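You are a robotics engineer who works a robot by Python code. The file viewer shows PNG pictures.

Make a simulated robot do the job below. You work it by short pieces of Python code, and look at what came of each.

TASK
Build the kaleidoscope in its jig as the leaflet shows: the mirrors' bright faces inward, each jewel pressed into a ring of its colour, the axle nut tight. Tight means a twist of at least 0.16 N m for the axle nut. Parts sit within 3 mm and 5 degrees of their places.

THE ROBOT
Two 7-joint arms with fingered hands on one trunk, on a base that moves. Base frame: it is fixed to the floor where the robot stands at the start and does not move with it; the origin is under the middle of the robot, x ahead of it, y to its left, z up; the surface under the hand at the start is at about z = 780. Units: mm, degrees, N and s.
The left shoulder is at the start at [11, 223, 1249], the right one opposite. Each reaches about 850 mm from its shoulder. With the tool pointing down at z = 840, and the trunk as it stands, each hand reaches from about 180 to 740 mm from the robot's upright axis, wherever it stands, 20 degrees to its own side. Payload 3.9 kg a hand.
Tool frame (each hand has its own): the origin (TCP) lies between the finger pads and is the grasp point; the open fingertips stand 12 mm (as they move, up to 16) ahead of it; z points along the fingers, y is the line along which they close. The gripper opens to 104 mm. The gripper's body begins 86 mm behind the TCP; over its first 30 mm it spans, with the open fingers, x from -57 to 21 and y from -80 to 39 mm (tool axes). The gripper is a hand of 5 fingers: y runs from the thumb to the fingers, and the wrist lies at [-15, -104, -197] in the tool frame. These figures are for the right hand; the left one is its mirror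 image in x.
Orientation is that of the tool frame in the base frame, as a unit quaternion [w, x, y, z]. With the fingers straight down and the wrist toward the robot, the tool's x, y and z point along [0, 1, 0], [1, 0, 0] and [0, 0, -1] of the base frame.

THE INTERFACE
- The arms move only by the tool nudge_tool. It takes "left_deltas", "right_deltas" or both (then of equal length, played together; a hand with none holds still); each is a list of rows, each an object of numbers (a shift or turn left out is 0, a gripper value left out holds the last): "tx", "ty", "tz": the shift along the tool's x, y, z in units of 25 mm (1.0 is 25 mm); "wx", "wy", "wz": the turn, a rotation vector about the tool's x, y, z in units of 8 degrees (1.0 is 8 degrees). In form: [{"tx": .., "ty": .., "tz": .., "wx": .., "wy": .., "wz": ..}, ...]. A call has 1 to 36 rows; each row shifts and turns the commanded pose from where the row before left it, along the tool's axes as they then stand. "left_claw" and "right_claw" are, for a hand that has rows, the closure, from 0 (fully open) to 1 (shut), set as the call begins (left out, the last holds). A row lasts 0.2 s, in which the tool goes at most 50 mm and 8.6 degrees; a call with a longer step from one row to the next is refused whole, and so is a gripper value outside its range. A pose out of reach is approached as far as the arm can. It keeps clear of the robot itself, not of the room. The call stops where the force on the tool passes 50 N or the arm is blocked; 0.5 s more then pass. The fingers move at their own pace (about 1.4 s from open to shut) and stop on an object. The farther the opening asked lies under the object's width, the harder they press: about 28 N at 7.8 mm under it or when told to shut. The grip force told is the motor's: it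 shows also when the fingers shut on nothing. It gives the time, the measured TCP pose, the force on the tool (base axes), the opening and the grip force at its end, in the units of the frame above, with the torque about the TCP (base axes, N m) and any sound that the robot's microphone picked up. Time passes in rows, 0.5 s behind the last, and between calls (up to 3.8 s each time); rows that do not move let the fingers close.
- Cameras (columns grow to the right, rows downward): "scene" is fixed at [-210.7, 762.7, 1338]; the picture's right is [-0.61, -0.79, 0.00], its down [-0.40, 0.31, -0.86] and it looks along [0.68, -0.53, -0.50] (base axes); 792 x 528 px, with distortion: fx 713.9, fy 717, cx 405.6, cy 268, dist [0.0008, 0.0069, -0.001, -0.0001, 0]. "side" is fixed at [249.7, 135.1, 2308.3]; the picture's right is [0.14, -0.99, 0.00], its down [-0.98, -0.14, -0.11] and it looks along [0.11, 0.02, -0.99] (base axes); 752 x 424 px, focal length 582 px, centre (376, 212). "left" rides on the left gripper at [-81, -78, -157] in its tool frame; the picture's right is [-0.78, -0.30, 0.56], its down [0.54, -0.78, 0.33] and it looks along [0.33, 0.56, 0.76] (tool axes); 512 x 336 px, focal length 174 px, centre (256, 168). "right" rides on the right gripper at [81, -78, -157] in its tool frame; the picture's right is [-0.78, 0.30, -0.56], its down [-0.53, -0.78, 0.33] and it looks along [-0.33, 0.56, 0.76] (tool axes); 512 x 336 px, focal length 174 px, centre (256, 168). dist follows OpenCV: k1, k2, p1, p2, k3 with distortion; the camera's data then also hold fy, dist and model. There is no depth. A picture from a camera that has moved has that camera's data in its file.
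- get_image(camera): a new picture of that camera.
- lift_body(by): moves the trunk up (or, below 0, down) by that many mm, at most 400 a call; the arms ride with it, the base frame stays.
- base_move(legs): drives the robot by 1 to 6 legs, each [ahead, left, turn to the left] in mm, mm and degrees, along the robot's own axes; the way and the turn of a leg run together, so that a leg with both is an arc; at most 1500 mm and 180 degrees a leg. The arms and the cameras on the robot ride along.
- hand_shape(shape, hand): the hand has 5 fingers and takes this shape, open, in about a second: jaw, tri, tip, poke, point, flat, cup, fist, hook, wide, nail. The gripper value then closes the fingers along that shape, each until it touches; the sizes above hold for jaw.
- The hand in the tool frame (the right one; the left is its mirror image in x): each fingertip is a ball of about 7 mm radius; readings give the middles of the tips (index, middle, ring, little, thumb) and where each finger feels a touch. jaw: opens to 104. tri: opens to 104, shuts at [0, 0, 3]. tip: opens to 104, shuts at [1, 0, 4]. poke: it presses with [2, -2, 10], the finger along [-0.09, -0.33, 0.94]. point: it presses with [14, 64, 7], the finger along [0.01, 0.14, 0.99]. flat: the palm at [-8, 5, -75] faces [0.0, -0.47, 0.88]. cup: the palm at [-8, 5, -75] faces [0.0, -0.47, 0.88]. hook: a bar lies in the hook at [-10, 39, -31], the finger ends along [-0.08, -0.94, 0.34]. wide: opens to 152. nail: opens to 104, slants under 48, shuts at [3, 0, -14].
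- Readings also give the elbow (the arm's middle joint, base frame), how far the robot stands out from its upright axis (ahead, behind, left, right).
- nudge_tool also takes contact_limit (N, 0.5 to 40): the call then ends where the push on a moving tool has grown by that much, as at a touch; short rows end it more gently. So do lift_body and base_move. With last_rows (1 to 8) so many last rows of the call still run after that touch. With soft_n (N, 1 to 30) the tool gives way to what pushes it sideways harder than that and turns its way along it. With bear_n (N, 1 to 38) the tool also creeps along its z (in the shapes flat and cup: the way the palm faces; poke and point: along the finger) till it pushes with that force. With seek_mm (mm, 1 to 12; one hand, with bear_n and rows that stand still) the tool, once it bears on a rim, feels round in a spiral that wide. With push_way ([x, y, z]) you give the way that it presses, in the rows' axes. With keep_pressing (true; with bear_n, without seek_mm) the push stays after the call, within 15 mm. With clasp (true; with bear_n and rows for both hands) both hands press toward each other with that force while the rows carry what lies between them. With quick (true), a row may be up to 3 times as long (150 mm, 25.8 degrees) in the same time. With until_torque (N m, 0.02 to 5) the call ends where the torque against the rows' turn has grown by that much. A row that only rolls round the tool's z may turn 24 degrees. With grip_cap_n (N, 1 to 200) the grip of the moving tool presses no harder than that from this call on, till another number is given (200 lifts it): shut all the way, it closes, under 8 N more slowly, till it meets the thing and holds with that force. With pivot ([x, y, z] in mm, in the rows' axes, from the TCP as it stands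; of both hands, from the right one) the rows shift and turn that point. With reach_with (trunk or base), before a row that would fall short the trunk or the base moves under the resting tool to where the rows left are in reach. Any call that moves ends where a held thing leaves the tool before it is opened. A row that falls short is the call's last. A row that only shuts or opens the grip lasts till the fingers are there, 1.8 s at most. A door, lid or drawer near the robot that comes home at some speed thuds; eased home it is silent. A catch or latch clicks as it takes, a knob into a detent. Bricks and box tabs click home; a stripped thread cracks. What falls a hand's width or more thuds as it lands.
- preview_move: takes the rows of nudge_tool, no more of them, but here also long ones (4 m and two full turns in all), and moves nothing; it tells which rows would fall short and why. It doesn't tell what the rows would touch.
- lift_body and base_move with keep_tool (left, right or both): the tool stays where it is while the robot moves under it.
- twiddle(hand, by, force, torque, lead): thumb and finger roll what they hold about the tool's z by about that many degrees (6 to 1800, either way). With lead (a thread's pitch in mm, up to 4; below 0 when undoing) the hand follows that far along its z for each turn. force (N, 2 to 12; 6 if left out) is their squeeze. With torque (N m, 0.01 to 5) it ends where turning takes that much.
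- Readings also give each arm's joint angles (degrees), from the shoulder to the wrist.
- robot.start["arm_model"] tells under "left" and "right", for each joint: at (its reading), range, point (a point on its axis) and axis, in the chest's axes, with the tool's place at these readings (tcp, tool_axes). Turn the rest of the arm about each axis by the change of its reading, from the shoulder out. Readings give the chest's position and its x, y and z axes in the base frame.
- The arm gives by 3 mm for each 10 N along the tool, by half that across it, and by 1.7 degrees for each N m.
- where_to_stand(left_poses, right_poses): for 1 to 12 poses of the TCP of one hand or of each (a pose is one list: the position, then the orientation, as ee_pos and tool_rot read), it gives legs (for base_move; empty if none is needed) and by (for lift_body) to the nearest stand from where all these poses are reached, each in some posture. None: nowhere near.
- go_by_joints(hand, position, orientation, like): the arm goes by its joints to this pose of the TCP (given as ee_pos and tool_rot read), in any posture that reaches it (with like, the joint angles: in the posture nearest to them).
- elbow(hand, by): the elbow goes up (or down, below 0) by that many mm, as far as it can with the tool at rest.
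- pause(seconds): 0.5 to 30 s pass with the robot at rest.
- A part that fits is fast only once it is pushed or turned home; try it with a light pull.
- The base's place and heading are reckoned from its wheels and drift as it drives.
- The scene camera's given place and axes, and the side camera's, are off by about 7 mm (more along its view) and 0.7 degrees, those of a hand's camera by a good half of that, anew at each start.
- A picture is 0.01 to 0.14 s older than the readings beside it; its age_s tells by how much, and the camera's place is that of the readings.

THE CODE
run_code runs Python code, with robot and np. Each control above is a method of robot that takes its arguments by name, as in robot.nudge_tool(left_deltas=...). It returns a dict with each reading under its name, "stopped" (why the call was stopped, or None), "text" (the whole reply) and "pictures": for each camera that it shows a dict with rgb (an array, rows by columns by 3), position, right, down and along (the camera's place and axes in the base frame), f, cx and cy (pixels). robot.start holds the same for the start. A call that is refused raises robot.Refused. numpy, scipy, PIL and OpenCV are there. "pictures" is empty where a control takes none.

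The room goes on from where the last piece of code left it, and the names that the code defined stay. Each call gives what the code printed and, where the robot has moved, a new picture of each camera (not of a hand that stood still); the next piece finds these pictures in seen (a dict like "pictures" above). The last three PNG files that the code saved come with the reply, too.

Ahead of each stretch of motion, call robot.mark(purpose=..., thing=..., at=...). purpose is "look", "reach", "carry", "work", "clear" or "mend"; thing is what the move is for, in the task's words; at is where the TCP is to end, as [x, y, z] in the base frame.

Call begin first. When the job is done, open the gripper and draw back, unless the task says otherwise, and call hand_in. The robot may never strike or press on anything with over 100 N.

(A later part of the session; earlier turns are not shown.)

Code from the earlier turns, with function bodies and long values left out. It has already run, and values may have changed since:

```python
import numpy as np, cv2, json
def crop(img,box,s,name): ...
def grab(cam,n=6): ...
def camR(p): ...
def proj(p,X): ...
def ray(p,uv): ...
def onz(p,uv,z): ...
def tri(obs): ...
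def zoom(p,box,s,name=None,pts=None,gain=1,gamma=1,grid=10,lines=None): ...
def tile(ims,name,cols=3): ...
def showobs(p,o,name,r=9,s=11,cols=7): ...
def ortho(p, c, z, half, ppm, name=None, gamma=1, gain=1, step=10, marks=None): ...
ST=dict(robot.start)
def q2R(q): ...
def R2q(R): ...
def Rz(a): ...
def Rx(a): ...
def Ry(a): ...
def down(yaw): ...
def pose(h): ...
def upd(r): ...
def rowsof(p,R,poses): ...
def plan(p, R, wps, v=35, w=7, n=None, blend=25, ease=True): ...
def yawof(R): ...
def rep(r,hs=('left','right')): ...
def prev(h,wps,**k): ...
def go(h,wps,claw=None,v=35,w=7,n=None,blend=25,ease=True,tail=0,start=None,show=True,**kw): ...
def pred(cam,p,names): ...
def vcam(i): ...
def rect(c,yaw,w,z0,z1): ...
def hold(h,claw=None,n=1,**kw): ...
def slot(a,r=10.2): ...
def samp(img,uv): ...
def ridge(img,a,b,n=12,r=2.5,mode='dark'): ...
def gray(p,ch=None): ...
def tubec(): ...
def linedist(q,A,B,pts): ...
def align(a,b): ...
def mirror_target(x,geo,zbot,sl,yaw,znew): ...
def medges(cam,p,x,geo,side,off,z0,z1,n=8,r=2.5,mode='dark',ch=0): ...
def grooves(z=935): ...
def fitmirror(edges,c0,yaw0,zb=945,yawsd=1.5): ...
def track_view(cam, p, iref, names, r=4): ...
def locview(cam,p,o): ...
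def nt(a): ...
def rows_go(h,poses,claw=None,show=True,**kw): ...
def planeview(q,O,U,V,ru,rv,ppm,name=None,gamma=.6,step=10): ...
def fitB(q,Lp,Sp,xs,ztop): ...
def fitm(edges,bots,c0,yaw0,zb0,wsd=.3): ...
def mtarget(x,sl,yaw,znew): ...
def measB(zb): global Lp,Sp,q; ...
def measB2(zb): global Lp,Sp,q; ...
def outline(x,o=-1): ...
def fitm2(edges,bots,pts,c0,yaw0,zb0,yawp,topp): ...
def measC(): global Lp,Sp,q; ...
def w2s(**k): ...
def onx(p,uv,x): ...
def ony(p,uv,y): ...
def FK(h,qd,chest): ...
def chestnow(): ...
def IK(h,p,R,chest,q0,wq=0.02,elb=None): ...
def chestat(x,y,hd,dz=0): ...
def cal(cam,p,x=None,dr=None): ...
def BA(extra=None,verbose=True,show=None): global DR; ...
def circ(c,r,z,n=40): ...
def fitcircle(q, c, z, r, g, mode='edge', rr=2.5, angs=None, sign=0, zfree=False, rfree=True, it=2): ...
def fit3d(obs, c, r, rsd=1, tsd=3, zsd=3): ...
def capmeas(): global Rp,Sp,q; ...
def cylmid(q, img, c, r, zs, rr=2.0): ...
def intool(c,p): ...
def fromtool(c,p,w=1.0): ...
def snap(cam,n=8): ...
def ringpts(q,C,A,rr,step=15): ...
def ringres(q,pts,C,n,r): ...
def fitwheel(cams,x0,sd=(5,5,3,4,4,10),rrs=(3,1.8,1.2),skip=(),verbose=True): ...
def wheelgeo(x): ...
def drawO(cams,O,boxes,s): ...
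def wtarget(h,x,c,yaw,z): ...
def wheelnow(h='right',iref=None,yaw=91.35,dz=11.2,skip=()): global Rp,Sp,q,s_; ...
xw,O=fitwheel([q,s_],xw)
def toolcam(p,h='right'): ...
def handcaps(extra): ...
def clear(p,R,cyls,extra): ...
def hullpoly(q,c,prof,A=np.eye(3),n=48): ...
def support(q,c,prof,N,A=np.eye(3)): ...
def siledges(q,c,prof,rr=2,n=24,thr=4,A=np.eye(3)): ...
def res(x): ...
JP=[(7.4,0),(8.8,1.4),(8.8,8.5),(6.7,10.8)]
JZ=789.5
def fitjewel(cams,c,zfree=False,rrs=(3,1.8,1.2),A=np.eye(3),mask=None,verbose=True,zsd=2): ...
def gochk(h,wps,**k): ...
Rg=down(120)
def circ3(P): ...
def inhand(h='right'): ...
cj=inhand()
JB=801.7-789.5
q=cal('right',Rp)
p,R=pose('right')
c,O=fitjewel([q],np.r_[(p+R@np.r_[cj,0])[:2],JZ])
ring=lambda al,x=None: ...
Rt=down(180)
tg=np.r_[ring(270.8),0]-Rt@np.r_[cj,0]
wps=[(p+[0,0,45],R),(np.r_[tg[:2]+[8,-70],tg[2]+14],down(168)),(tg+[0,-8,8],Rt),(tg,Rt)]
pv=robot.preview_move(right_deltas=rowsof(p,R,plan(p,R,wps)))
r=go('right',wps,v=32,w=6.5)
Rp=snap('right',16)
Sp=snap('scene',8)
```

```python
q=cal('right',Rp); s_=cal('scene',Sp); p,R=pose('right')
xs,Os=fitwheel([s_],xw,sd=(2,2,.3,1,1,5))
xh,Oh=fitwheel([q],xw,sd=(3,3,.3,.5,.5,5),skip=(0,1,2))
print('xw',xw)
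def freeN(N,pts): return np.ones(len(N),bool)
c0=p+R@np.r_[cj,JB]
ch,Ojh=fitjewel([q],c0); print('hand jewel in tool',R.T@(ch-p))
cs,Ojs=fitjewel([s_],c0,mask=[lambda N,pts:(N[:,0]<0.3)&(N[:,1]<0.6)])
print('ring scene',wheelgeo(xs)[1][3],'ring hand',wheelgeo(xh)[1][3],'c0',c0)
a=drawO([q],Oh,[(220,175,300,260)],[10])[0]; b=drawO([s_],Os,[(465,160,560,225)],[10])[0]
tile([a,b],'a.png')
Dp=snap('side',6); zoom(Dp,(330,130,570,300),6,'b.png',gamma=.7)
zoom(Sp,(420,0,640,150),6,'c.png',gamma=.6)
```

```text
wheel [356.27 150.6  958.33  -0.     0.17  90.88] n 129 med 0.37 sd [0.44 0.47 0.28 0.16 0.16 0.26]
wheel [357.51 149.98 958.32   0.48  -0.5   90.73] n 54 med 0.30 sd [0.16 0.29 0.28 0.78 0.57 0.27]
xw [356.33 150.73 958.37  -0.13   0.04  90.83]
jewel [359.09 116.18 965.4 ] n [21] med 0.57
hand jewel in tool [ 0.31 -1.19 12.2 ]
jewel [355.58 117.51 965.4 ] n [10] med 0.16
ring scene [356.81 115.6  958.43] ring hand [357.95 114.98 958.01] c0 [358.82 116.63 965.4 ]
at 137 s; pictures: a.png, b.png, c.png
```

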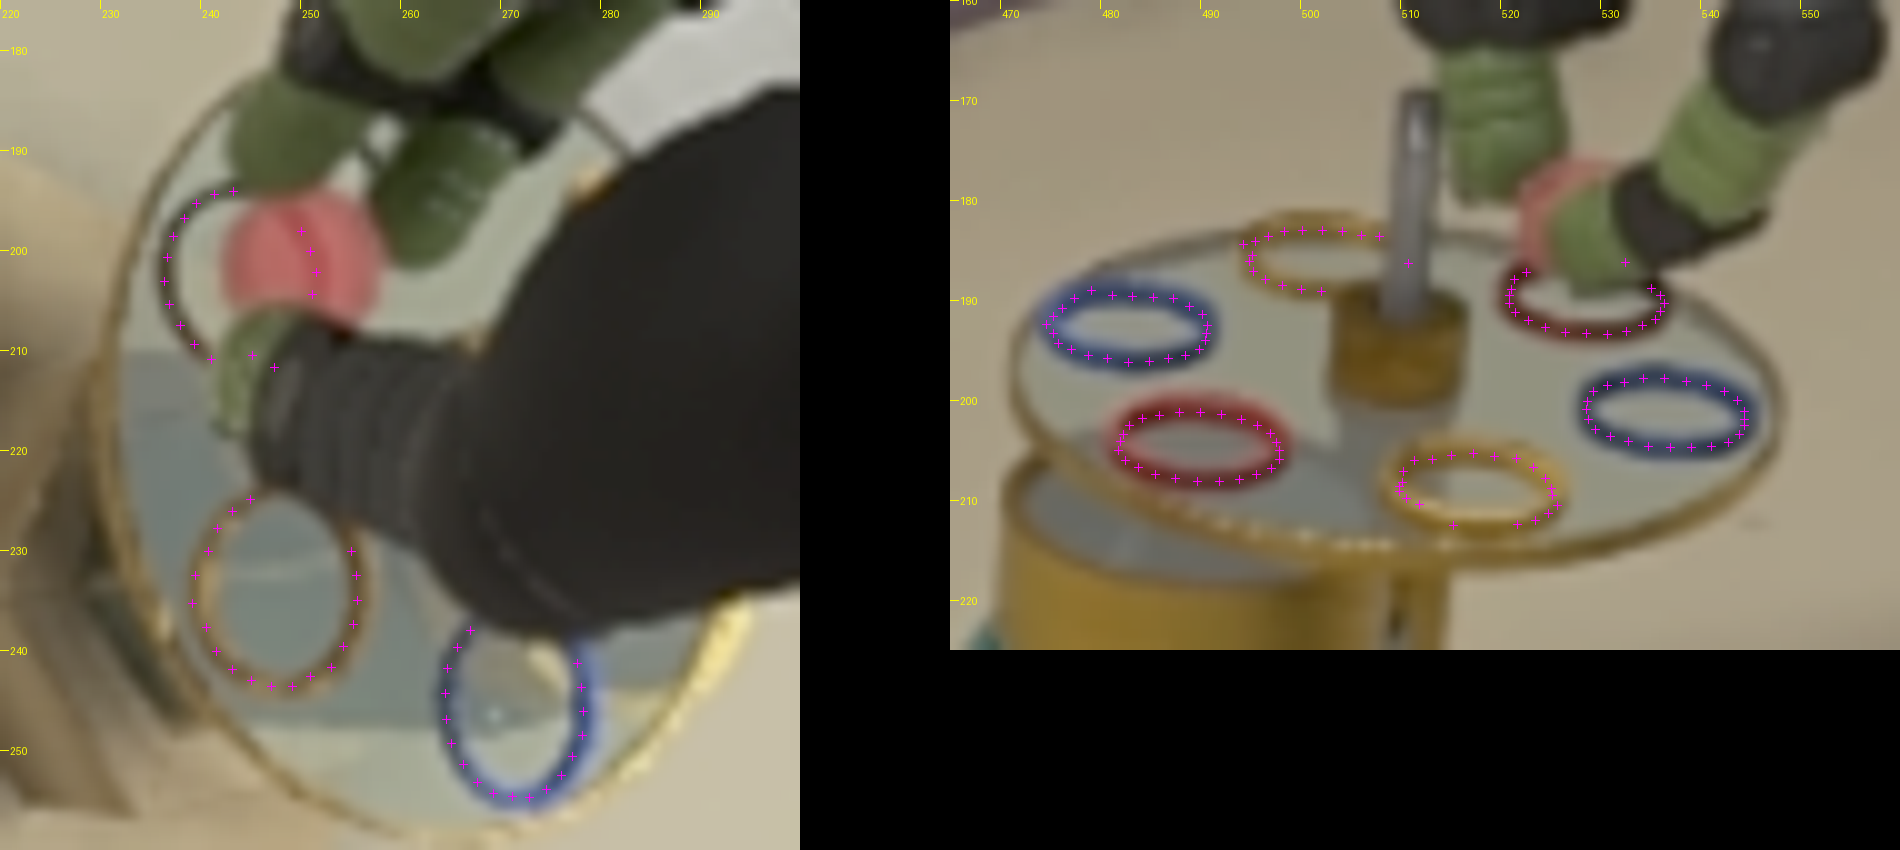

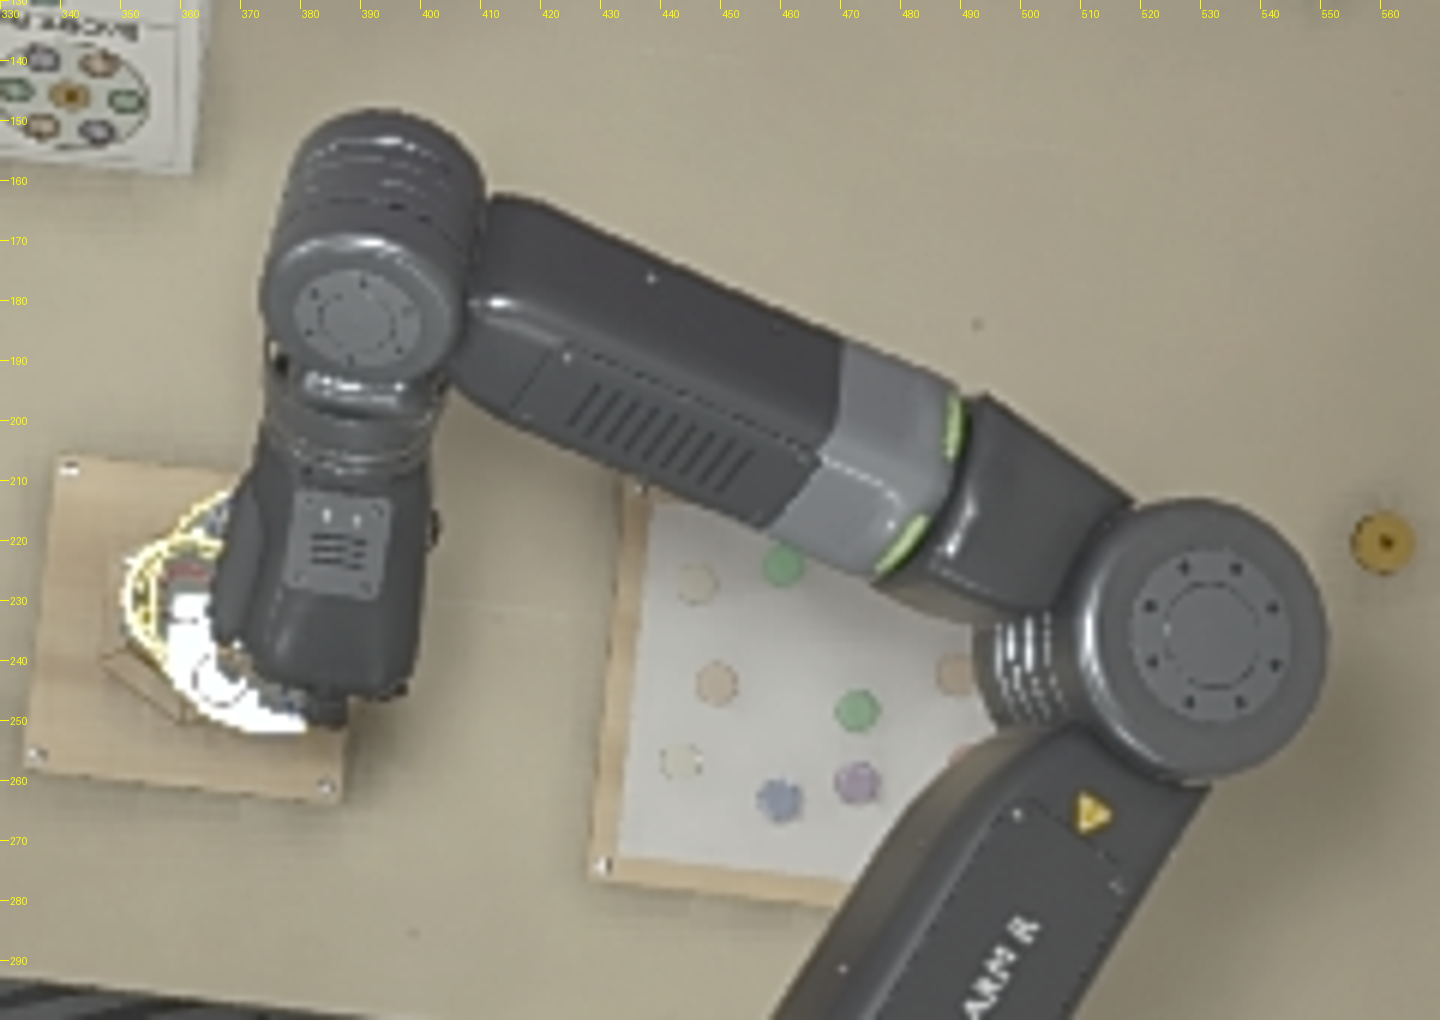

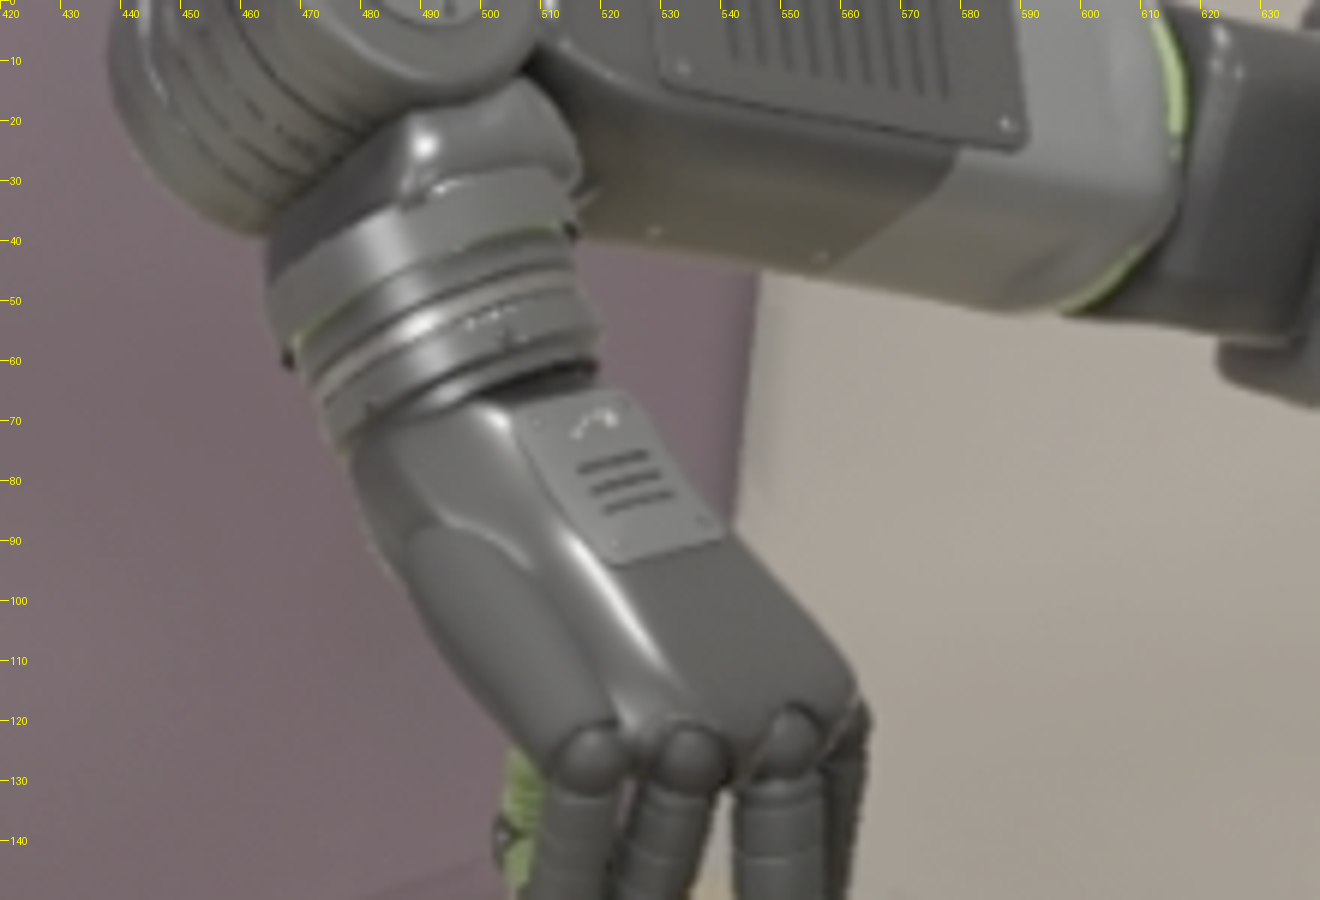

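```python
T=np.array([356.8,115.6])
rows_go('right',[(np.r_[T,z],R) for z in (975.5,973.6)])
p1,_=pose('right')
r=rows_go('right',[(np.r_[T,z],R) for z in (972.5,971.5,970.5,969.5,968.5,967.5)],contact_limit=2.5)
print(r['right_touch'],r['right_fingertips'],r.get('heard'))
Rp=snap('right',16); Sp=snap('scene',8)
tile([zoom(Rp,(220,170,290,240),11,gamma=.7),zoom(Sp,(490,155,560,225),11,gamma=.8)],'a.png')
```

```text
err [-2.2 -1.8  0.1]
t 138.5 stopped: None {'right_touch': [[7.0, 5.6, 5.0], [-6.0, 7.0, 3.6], None, None, [0.3, -9.4, 5.4]], "right joints allow a turn about the tool's z of": [120.0, -100.0]}
  right [354.6 113.8 973.7] yaw 179.7 z [-0.003, 0.0, -1.0] F [0.0, -0.5, 0.4] M [0.01, -0.01, 0.02] open 6.4 grip 7.3 
    q [80.9, 51.3, -72.7, 109.1, 123.0, -106.0, -94.7] elbow [370.1, -157.1, 1121.1]
err [0.5 1.5 3.4]
t 140.2 stopped: stopped in row 6 (right hand): the force on the tool changed by as much as was asked; the commanded pose now lies on the row's line, as far along as the tool got {'right_touch': [[6.2, 6.6, 4.9], [-5.8, 7.3, 4.8], None, None, [1.5, -9.2, 5.2]], "right joints allow a turn about the tool's z of": [120.0, -100.0], 'stopped in row 6 (right hand)': "the force on the tool changed by as much as was asked; the commanded pose now lies on the row's line, as far along as the tool got"}
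  right [357.3 117.1 970.9] yaw 179.7 z [-0.003, 0.0, -1.0] F [0.7, 0.6, 1.0] M [0.0, 0.06, 0.0] open 7.8 grip 7.5 
    q [80.5, 50.9, -72.8, 108.5, 122.4, -105.9, -95.1] elbow [367.5, -153.0, 1122.0]
[[6.2, 6.6, 4.9], [-5.8, 7.3, 4.8], None, None, [1.5, -9.2, 5.2]] [[9.3, 9.7, 3.8], [-7.6, 10.8, 4.0], [-24.8, -4.0, -66.0], [-37.1, -6.6, -69.3], [0.0, -13.9, 2.8]] None
at 140 s; pictures: scene, right, side, a.png
```

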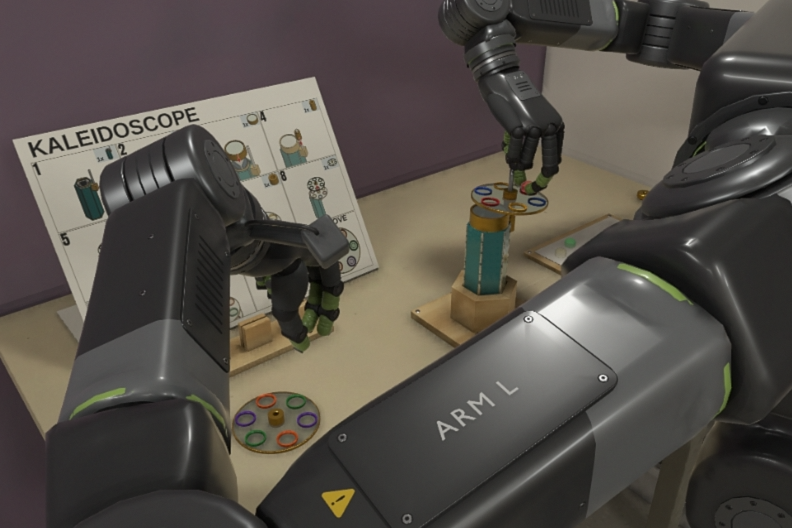

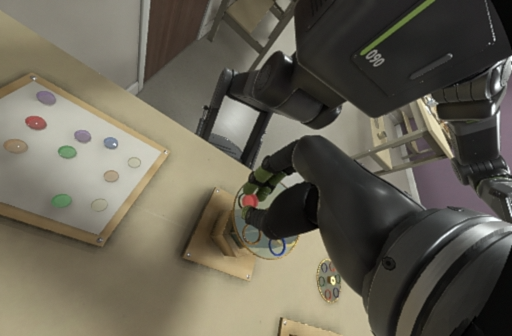

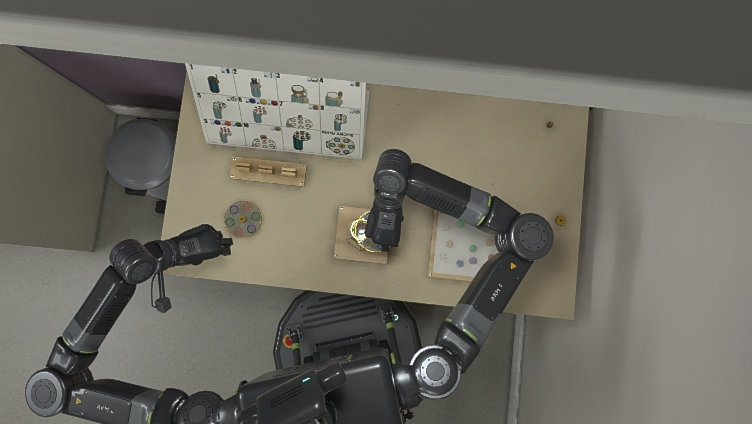

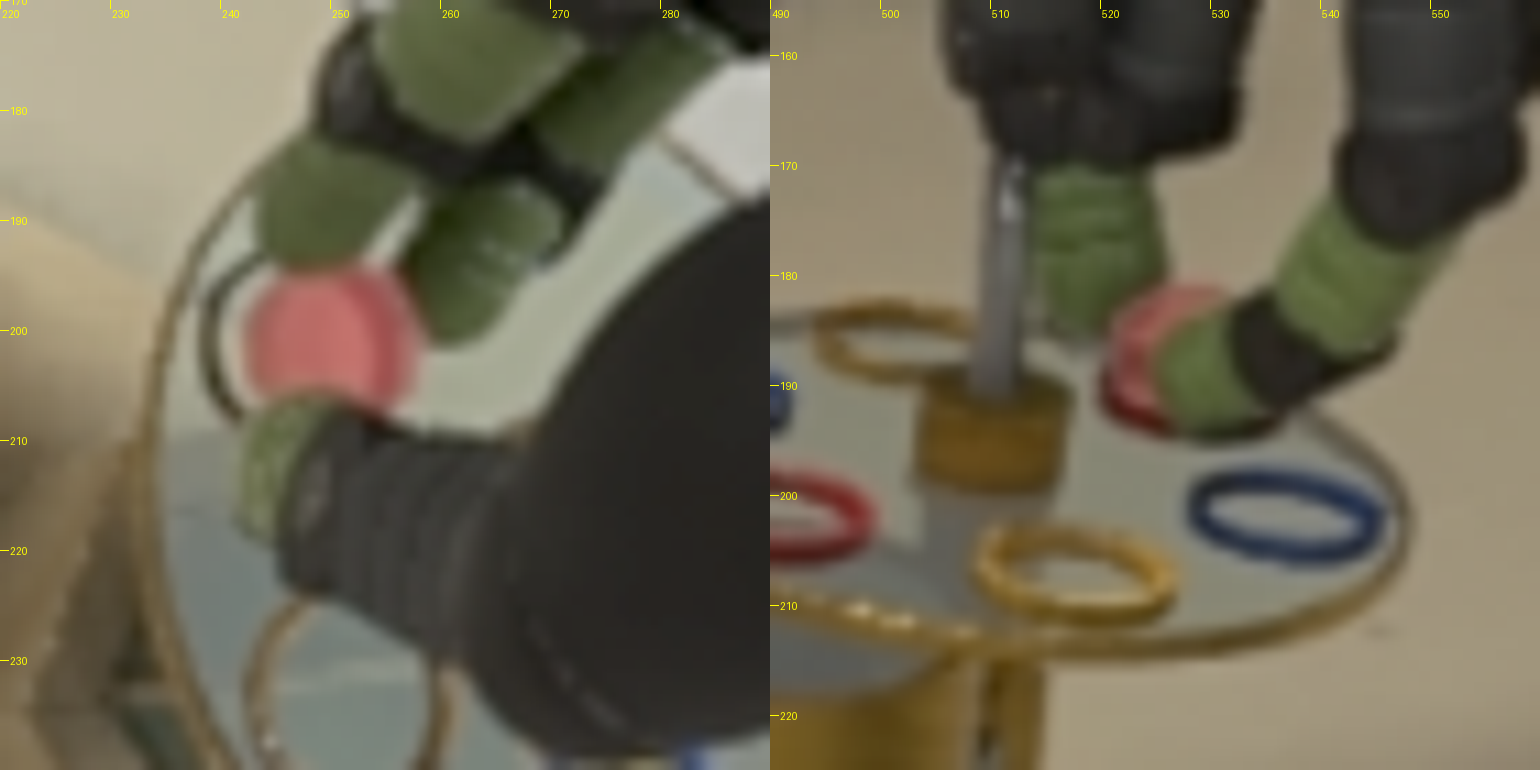

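```python
q=cal('right',Rp); s_=cal('scene',Sp); p,R=pose('right')
xs,Os=fitwheel([s_],xw+[0,0,0,0,3,0],sd=(1,1,1,5,5,5),skip=(3,))
xh,Oh=fitwheel([q],xs+[1.2,-.6,0,0,0,0],sd=(3,3,.2,.2,.2,.5),skip=(0,1,2))
c0=p+R@np.r_[cj,JB]
ch,Ojh=fitjewel([q],c0); print('hand jewel in tool',R.T@(ch-p))
print('ring scene',wheelgeo(xs)[1][3],'ring hand',wheelgeo(xh)[1][3],'c0',c0)
a=drawO([q],Oh,[(220,175,300,260)],[10])[0]; b=drawO([s_],Os,[(465,160,560,225)],[10])[0]
tile([a,b],'a.png')
```

```text
wheel [356.42 150.24 958.88  -0.24  -4.47  91.31] n 107 med 0.42 sd [0.73 0.78 0.48 0.18 0.21 0.43]
wheel [356.58 150.7  958.99  -0.22  -4.59  90.84] n 49 med 0.37 sd [0.13 0.23 0.29 0.2  0.31 0.25]
jewel [358.25 116.13 958.7 ] n [17] med 0.43
hand jewel in tool [ 0.97 -0.99 12.2 ]
ring scene [357.23 115.36 956.15] ring hand [357.1  115.82 956.19] c0 [358.18 117.23 958.7 ]
at 140 s; pictures: a.png
```

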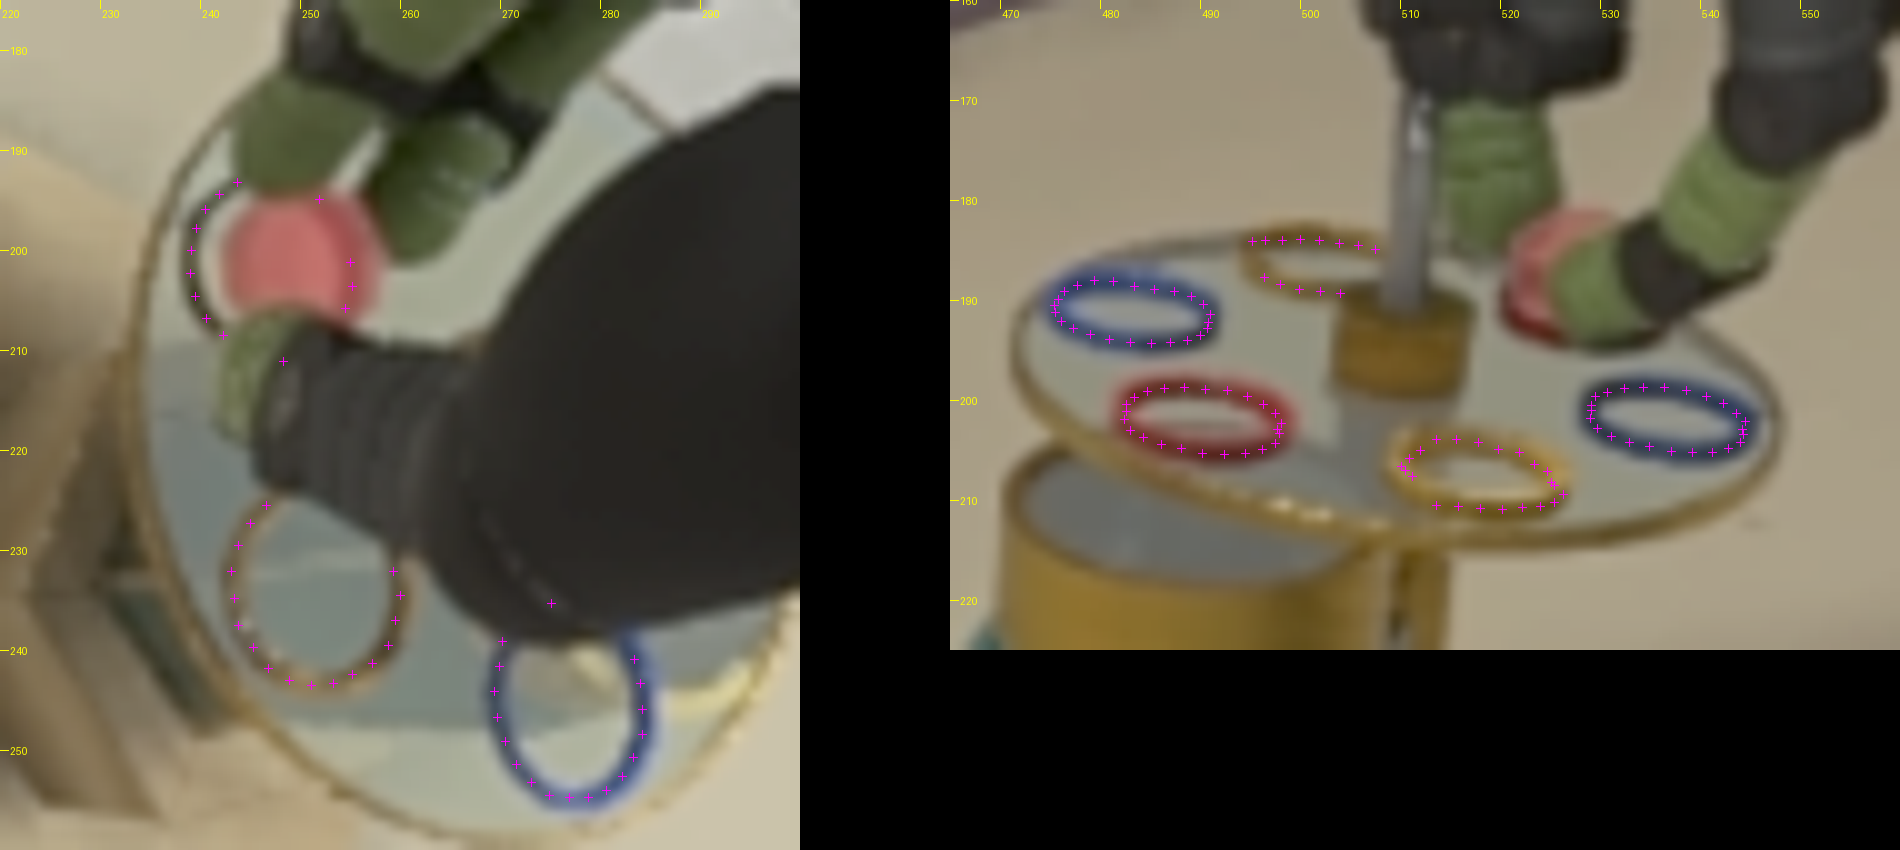

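```python
T=np.array([356.6,115.5])
r=rows_go('right',[(np.r_[T,z],R) for z in (970.9,970.2,969.2,968.2,967.2,966.2)],contact_limit=3)
print(r['right_touch'],r['right_fingertips'],r.get('heard'))
Rp=snap('right',16); Sp=snap('scene',8)
tile([zoom(Rp,(220,170,290,240),11,gamma=.7),zoom(Sp,(490,155,560,225),11,gamma=.8)],'a.png')
q=cal('right',Rp); s_=cal('scene',Sp); p,R=pose('right')
xs,Os=fitwheel([s_],xs,sd=(1,1,1,5,5,5),skip=(3,)); print(wheelgeo(xs)[1][3],p+R@np.r_[cj,JB])
```

```text
err [ 0.  -0.5  5.5]
t 141.6 stopped: stopped in row 5 (right hand): the force on the tool changed by as much as was asked; the commanded pose now lies on the row's line, as far along as the tool got {'right_touch': [[6.1, 6.5, 4.7], [-5.8, 6.6, 6.2], None, None, [0.6, -8.6, 4.9]], "right joints allow a turn about the tool's z of": [120.0, -100.0], 'stopped in row 5 (right hand)': "the force on the tool changed by as much as was asked; the commanded pose now lies on the row's line, as far along as the tool got"}
  right [356.6 115.  971.7] yaw 179.7 z [-0.003, 0.0, -1.0] F [0.6, 0.0, 1.4] M [-0.01, -0.01, 0.03] open 7.7 grip 7.1 
    q [80.4, 51.2, -72.7, 108.8, 122.4, -105.9, -95.1] elbow [368.8, -157.3, 1118.7]
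[[6.1, 6.5, 4.7], [-5.8, 6.6, 6.2], None, None, [0.6, -8.6, 4.9]] [[9.3, 9.7, 3.8], [-7.6, 10.8, 4.0], [-24.8, -4.0, -66.0], [-37.1, -6.6, -69.3], [0.0, -13.9, 2.8]] None
wheel [355.97 149.55 958.89  -0.29  -4.89  90.59] n 107 med 0.45 sd [0.86 0.91 0.57 0.16 0.21 0.41]
[356.34 114.68 955.91] [357.48 115.13 959.5 ]
at 142 s; pictures: scene, side, a.png
```

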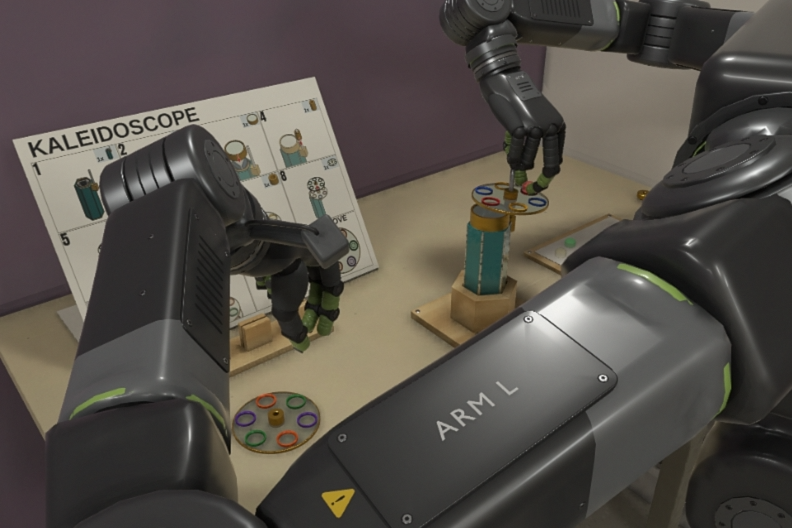

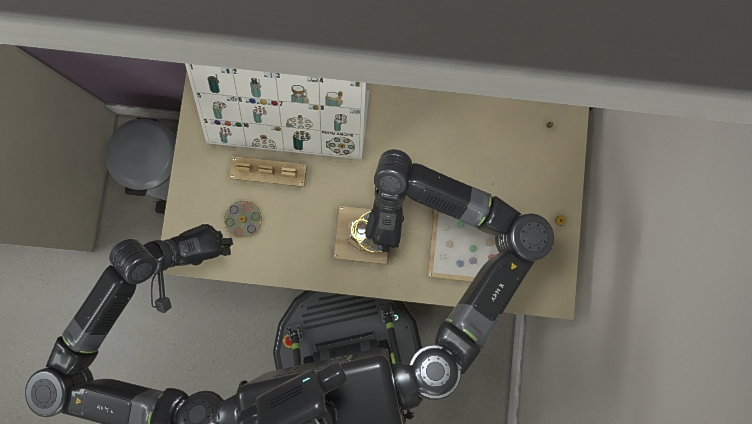

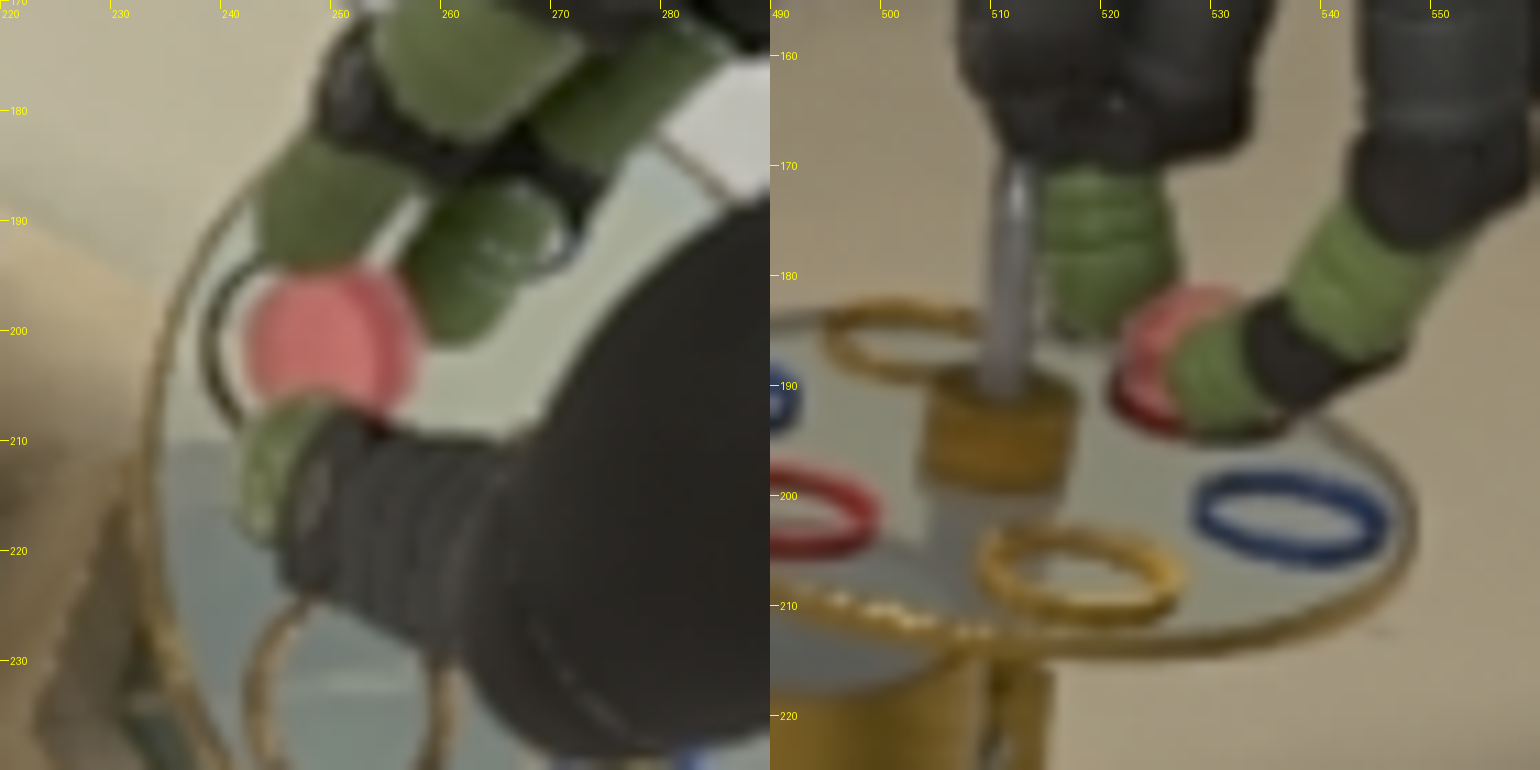

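```python
Rp=snap('right',32); Sp=snap('scene',32)
q=cal('right',Rp); s_=cal('scene',Sp); p,R=pose('right')
xs,Os=fitwheel([s_],xs,sd=(1,1,1,5,5,5),skip=(3,))
xh,Oh=fitwheel([q],xs+[0,0,0,0,0,0],sd=(3,3,.2,.2,.2,.5),skip=(0,1,2))
def circ_(c,r,A=np.eye(3),n=40): a=np.linspace(0,2*np.pi,n); return c+(np.c_[r*np.cos(a),r*np.sin(a),0*a])@A.T
def jl(c,A=np.eye(3)): return [circ_(c+A@[0,0,z],r,A) for r,z in JP]
def rl(x,k): A,Cs=wheelgeo(x); return [circ_(Cs[k]+A@[0,0,1.6],r,A) for r in(9.3,11.3)]
c0=p+R@np.r_[cj,JB]; ch,_=fitjewel([q],c0); print(ch,wheelgeo(xh)[1][3],wheelgeo(xs)[1][3])
ims=[zoom(Rp,(232,186,266,218),22,gamma=.7),zoom(Sp,(514,172,548,204),22,gamma=.7),
 zoom(Rp,(232,186,266,218),22,gamma=.7,lines=[proj(q,L) for L in jl(ch)+rl(xh,3)]),zoom(Sp,(514,172,548,204),22,gamma=.7,lines=[proj(s_,L) for L in jl(c0)+rl(xs,3)])]
tile(ims,'a.png',2)
```

```text
wheel [356.   149.5  958.88  -0.33  -4.86  90.65] n 106 med 0.41 sd [0.63 0.65 0.41 0.17 0.21 0.43]
wheel [356.76 148.94 960.48  -0.26  -4.9   90.17] n 49 med 0.33 sd [0.18 0.38 0.58 0.23 0.2  0.22]
jewel [357.17 113.93 959.5 ] n [21] med 0.93
[357.17 113.93 959.5 ] [356.86 114.07 957.49] [356.41 114.63 955.92]
at 142 s; pictures: a.png
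```

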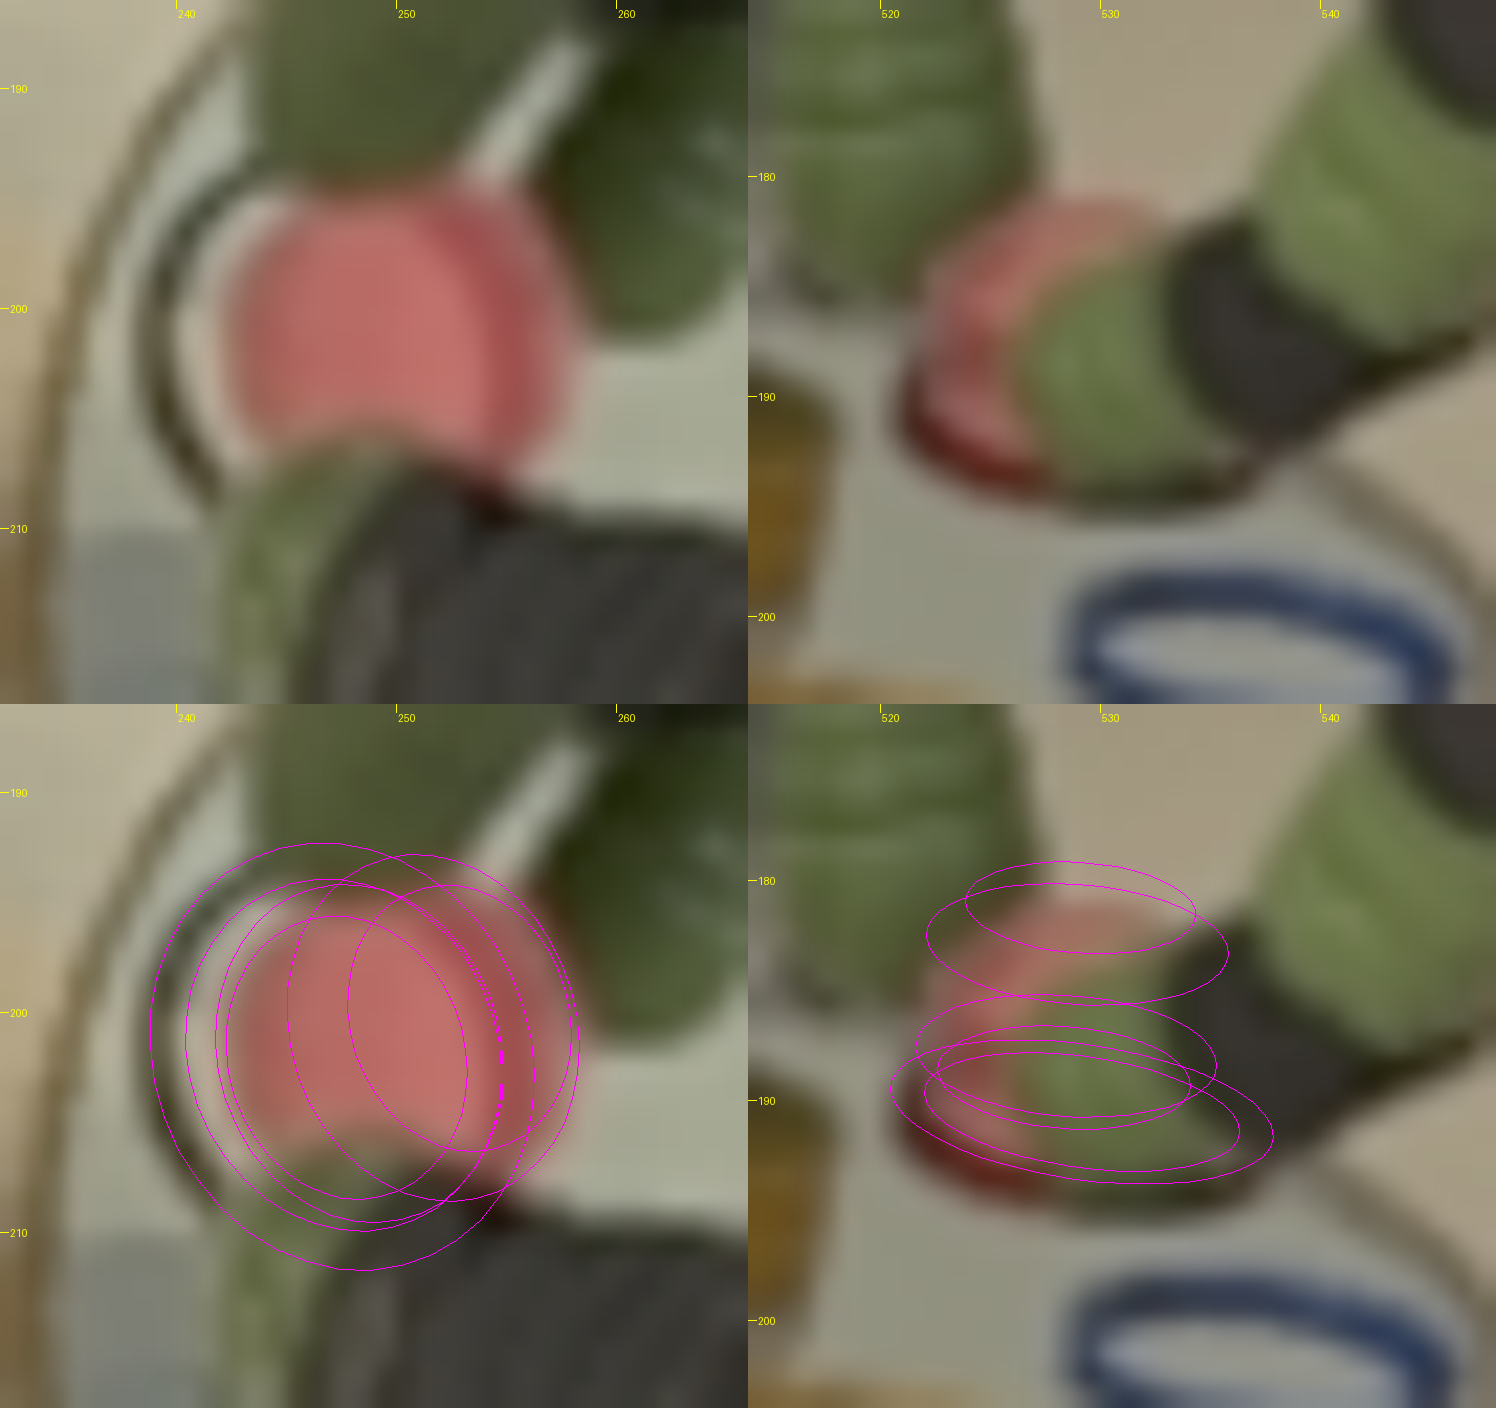

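```python
robot.mark(purpose='work',thing='red jewel',at=[356.6,115,967])
r=hold('right',n=6,bear_n=8,soft_n=2)
print(r.get('heard'))
Rp=snap('right',16); Sp=snap('scene',16)
tile([zoom(Rp,(220,170,290,240),11,gamma=.7),zoom(Sp,(490,155,560,225),11,gamma=.8)],'a.png')
q=cal('right',Rp); s_=cal('scene',Sp); p,R=pose('right')
xs,Os=fitwheel([s_],xs,sd=(1,1,1,5,5,5),skip=(3,)); print(wheelgeo(xs)[1][3],p+R@np.r_[cj,JB])
```

```text
t 143.0 stopped: None {'left_mean force': [-0.01, -0.14, -0.17], 'right_mean force': [-0.34, -1.22, 6.02], 'right_touch': [[5.8, 5.2, 4.6], [-6.7, 7.9, 8.8], None, None, [1.1, -10.2, 6.1]], "right joints allow a turn about the tool's z of": [120.0, -100.0]}
  right [356.5 116.5 967.9] yaw 179.8 z [0.001, 0.001, -1.0] F [-1.0, -0.7, 9.0] M [0.06, 0.05, 0.0] open 8.0 grip 7.6 
    q [80.1, 51.1, -72.7, 108.6, 122.2, -105.8, -95.4] elbow [369.8, -155.9, 1118.5]
  tips [[9.2, 9.2, 3.4], [-9.1, 9.5, 3.8], [-24.8, -4.0, -66.0], [-37.1, -6.6, -69.3], [0.7, -14.6, 2.9]]
None
wheel [356.63 149.93 958.75  -0.2   -5.2   91.59] n 104 med 0.49 sd [0.84 0.86 0.54 0.17 0.25 0.48]
[357.61 115.09 955.59] [357.43 116.65 955.7 ]
at 143 s; pictures: scene, side, a.png
```

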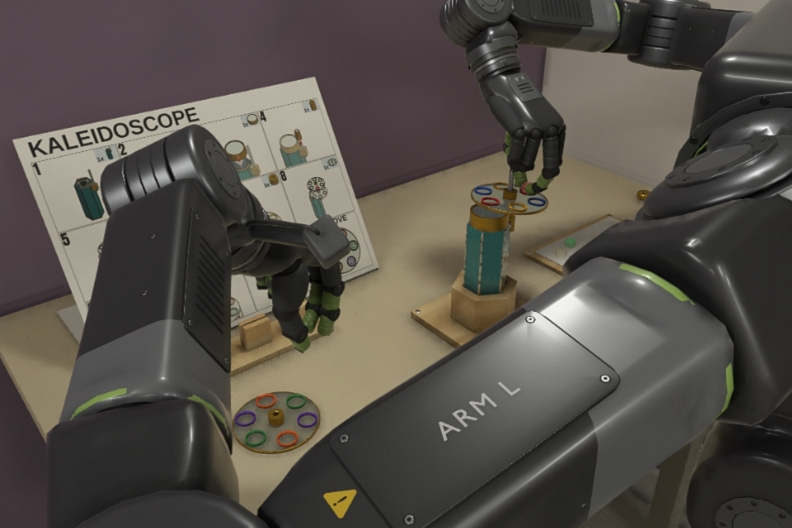

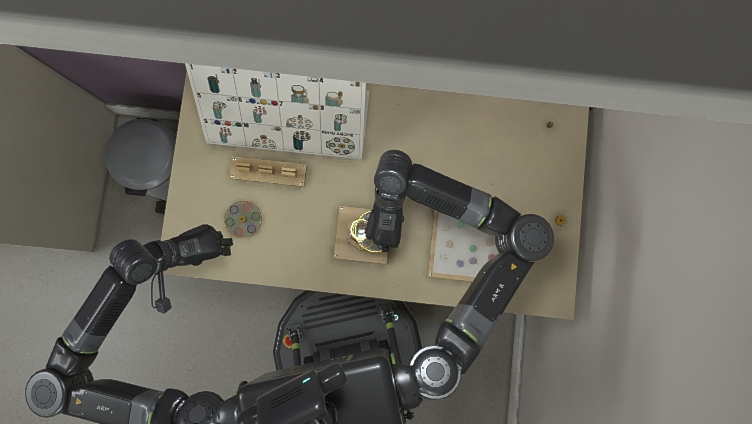

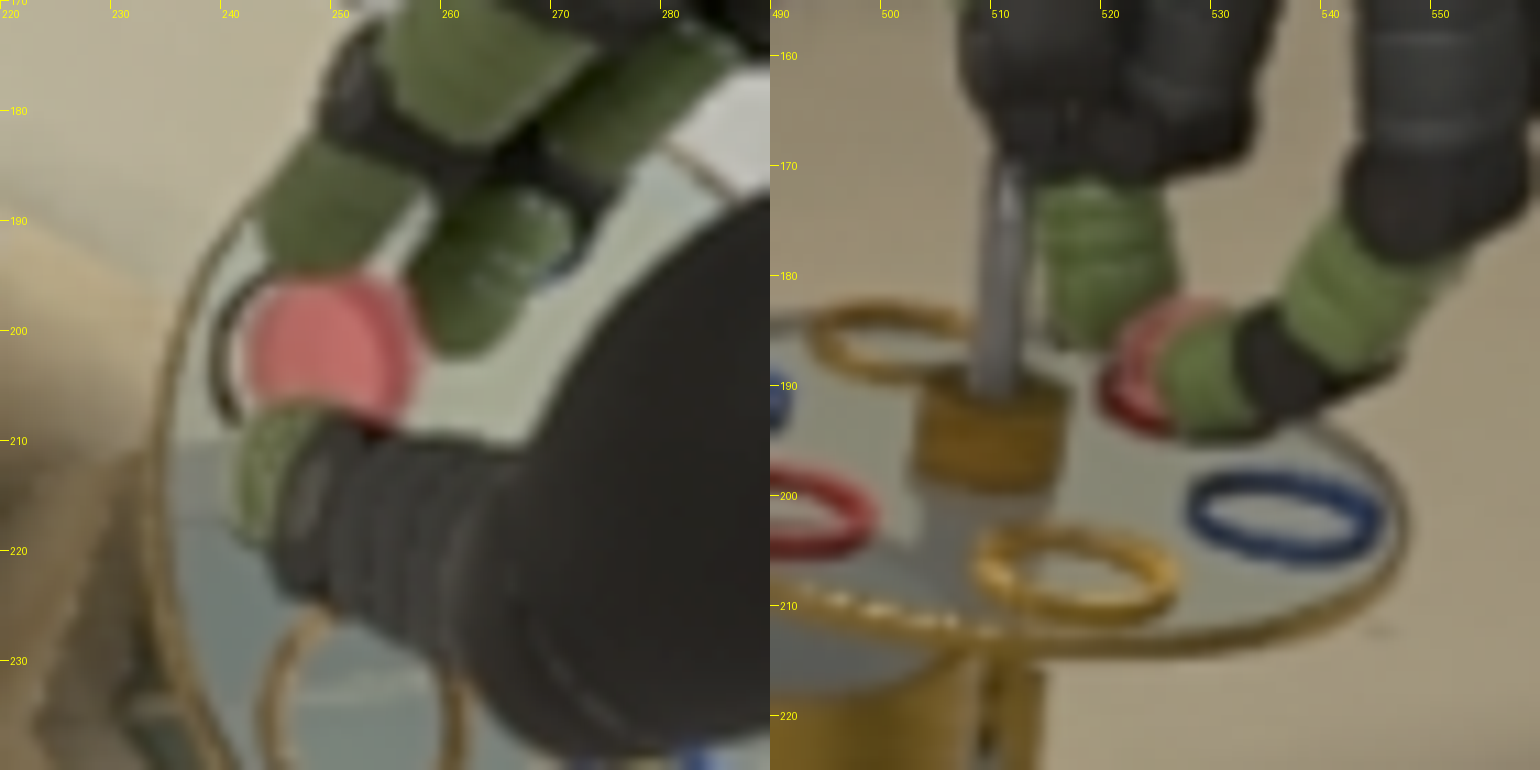

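```python
r=hold('right',claw=1,n=6,bear_n=13,soft_n=2,grip_cap_n=12)
print(r.get('heard')); print([l for l in r['text'].split('\n') if 'hear' in l or 'sound' in l])
Rp=snap('right',16); Sp=snap('scene',16)
tile([zoom(Rp,(220,170,290,240),11,gamma=.7),zoom(Sp,(490,155,560,225),11,gamma=.8)],'a.png')
q=cal('right',Rp); s_=cal('scene',Sp); p,R=pose('right')
xs,Os=fitwheel([s_],xs,sd=(1,1,1,5,5,5),skip=(3,)); print(wheelgeo(xs)[1][3],p+R@np.r_[cj,JB])
```

```text
t 144.4 stopped: None {'left_mean force': [-0.12, -0.01, -0.17], 'right_mean force': [-0.55, -1.94, 10.69], 'right_touch': [[6.4, 5.4, 5.4], [-6.3, 6.6, 9.3], None, None, [1.3, -9.7, 5.4]], "right joints allow a turn about the tool's z of": [120.0, -100.0]}
  right [356.9 114.6 968.2] yaw 179.8 z [0.001, 0.001, -1.0] F [0.3, -2.7, 13.0] M [0.06, 0.06, 0.03] open 7.9 grip 12.3 
    q [79.9, 51.2, -72.7, 108.7, 122.0, -105.7, -95.6] elbow [369.8, -155.9, 1118.5]
  tips [[9.2, 9.2, 3.4], [-9.0, 10.0, 1.7], [-24.8, -4.0, -66.0], [-37.1, -6.6, -69.3], [0.7, -14.6, 2.9]]
None
[]
wheel [356.59 149.55 958.83  -0.2   -5.74  92.51] n 98 med 0.40 sd [0.67 0.72 0.44 0.22 0.24 0.63]
[358.13 114.76 955.33] [357.83 114.75 956.  ]
at 144 s; pictures: scene, side, a.png
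```

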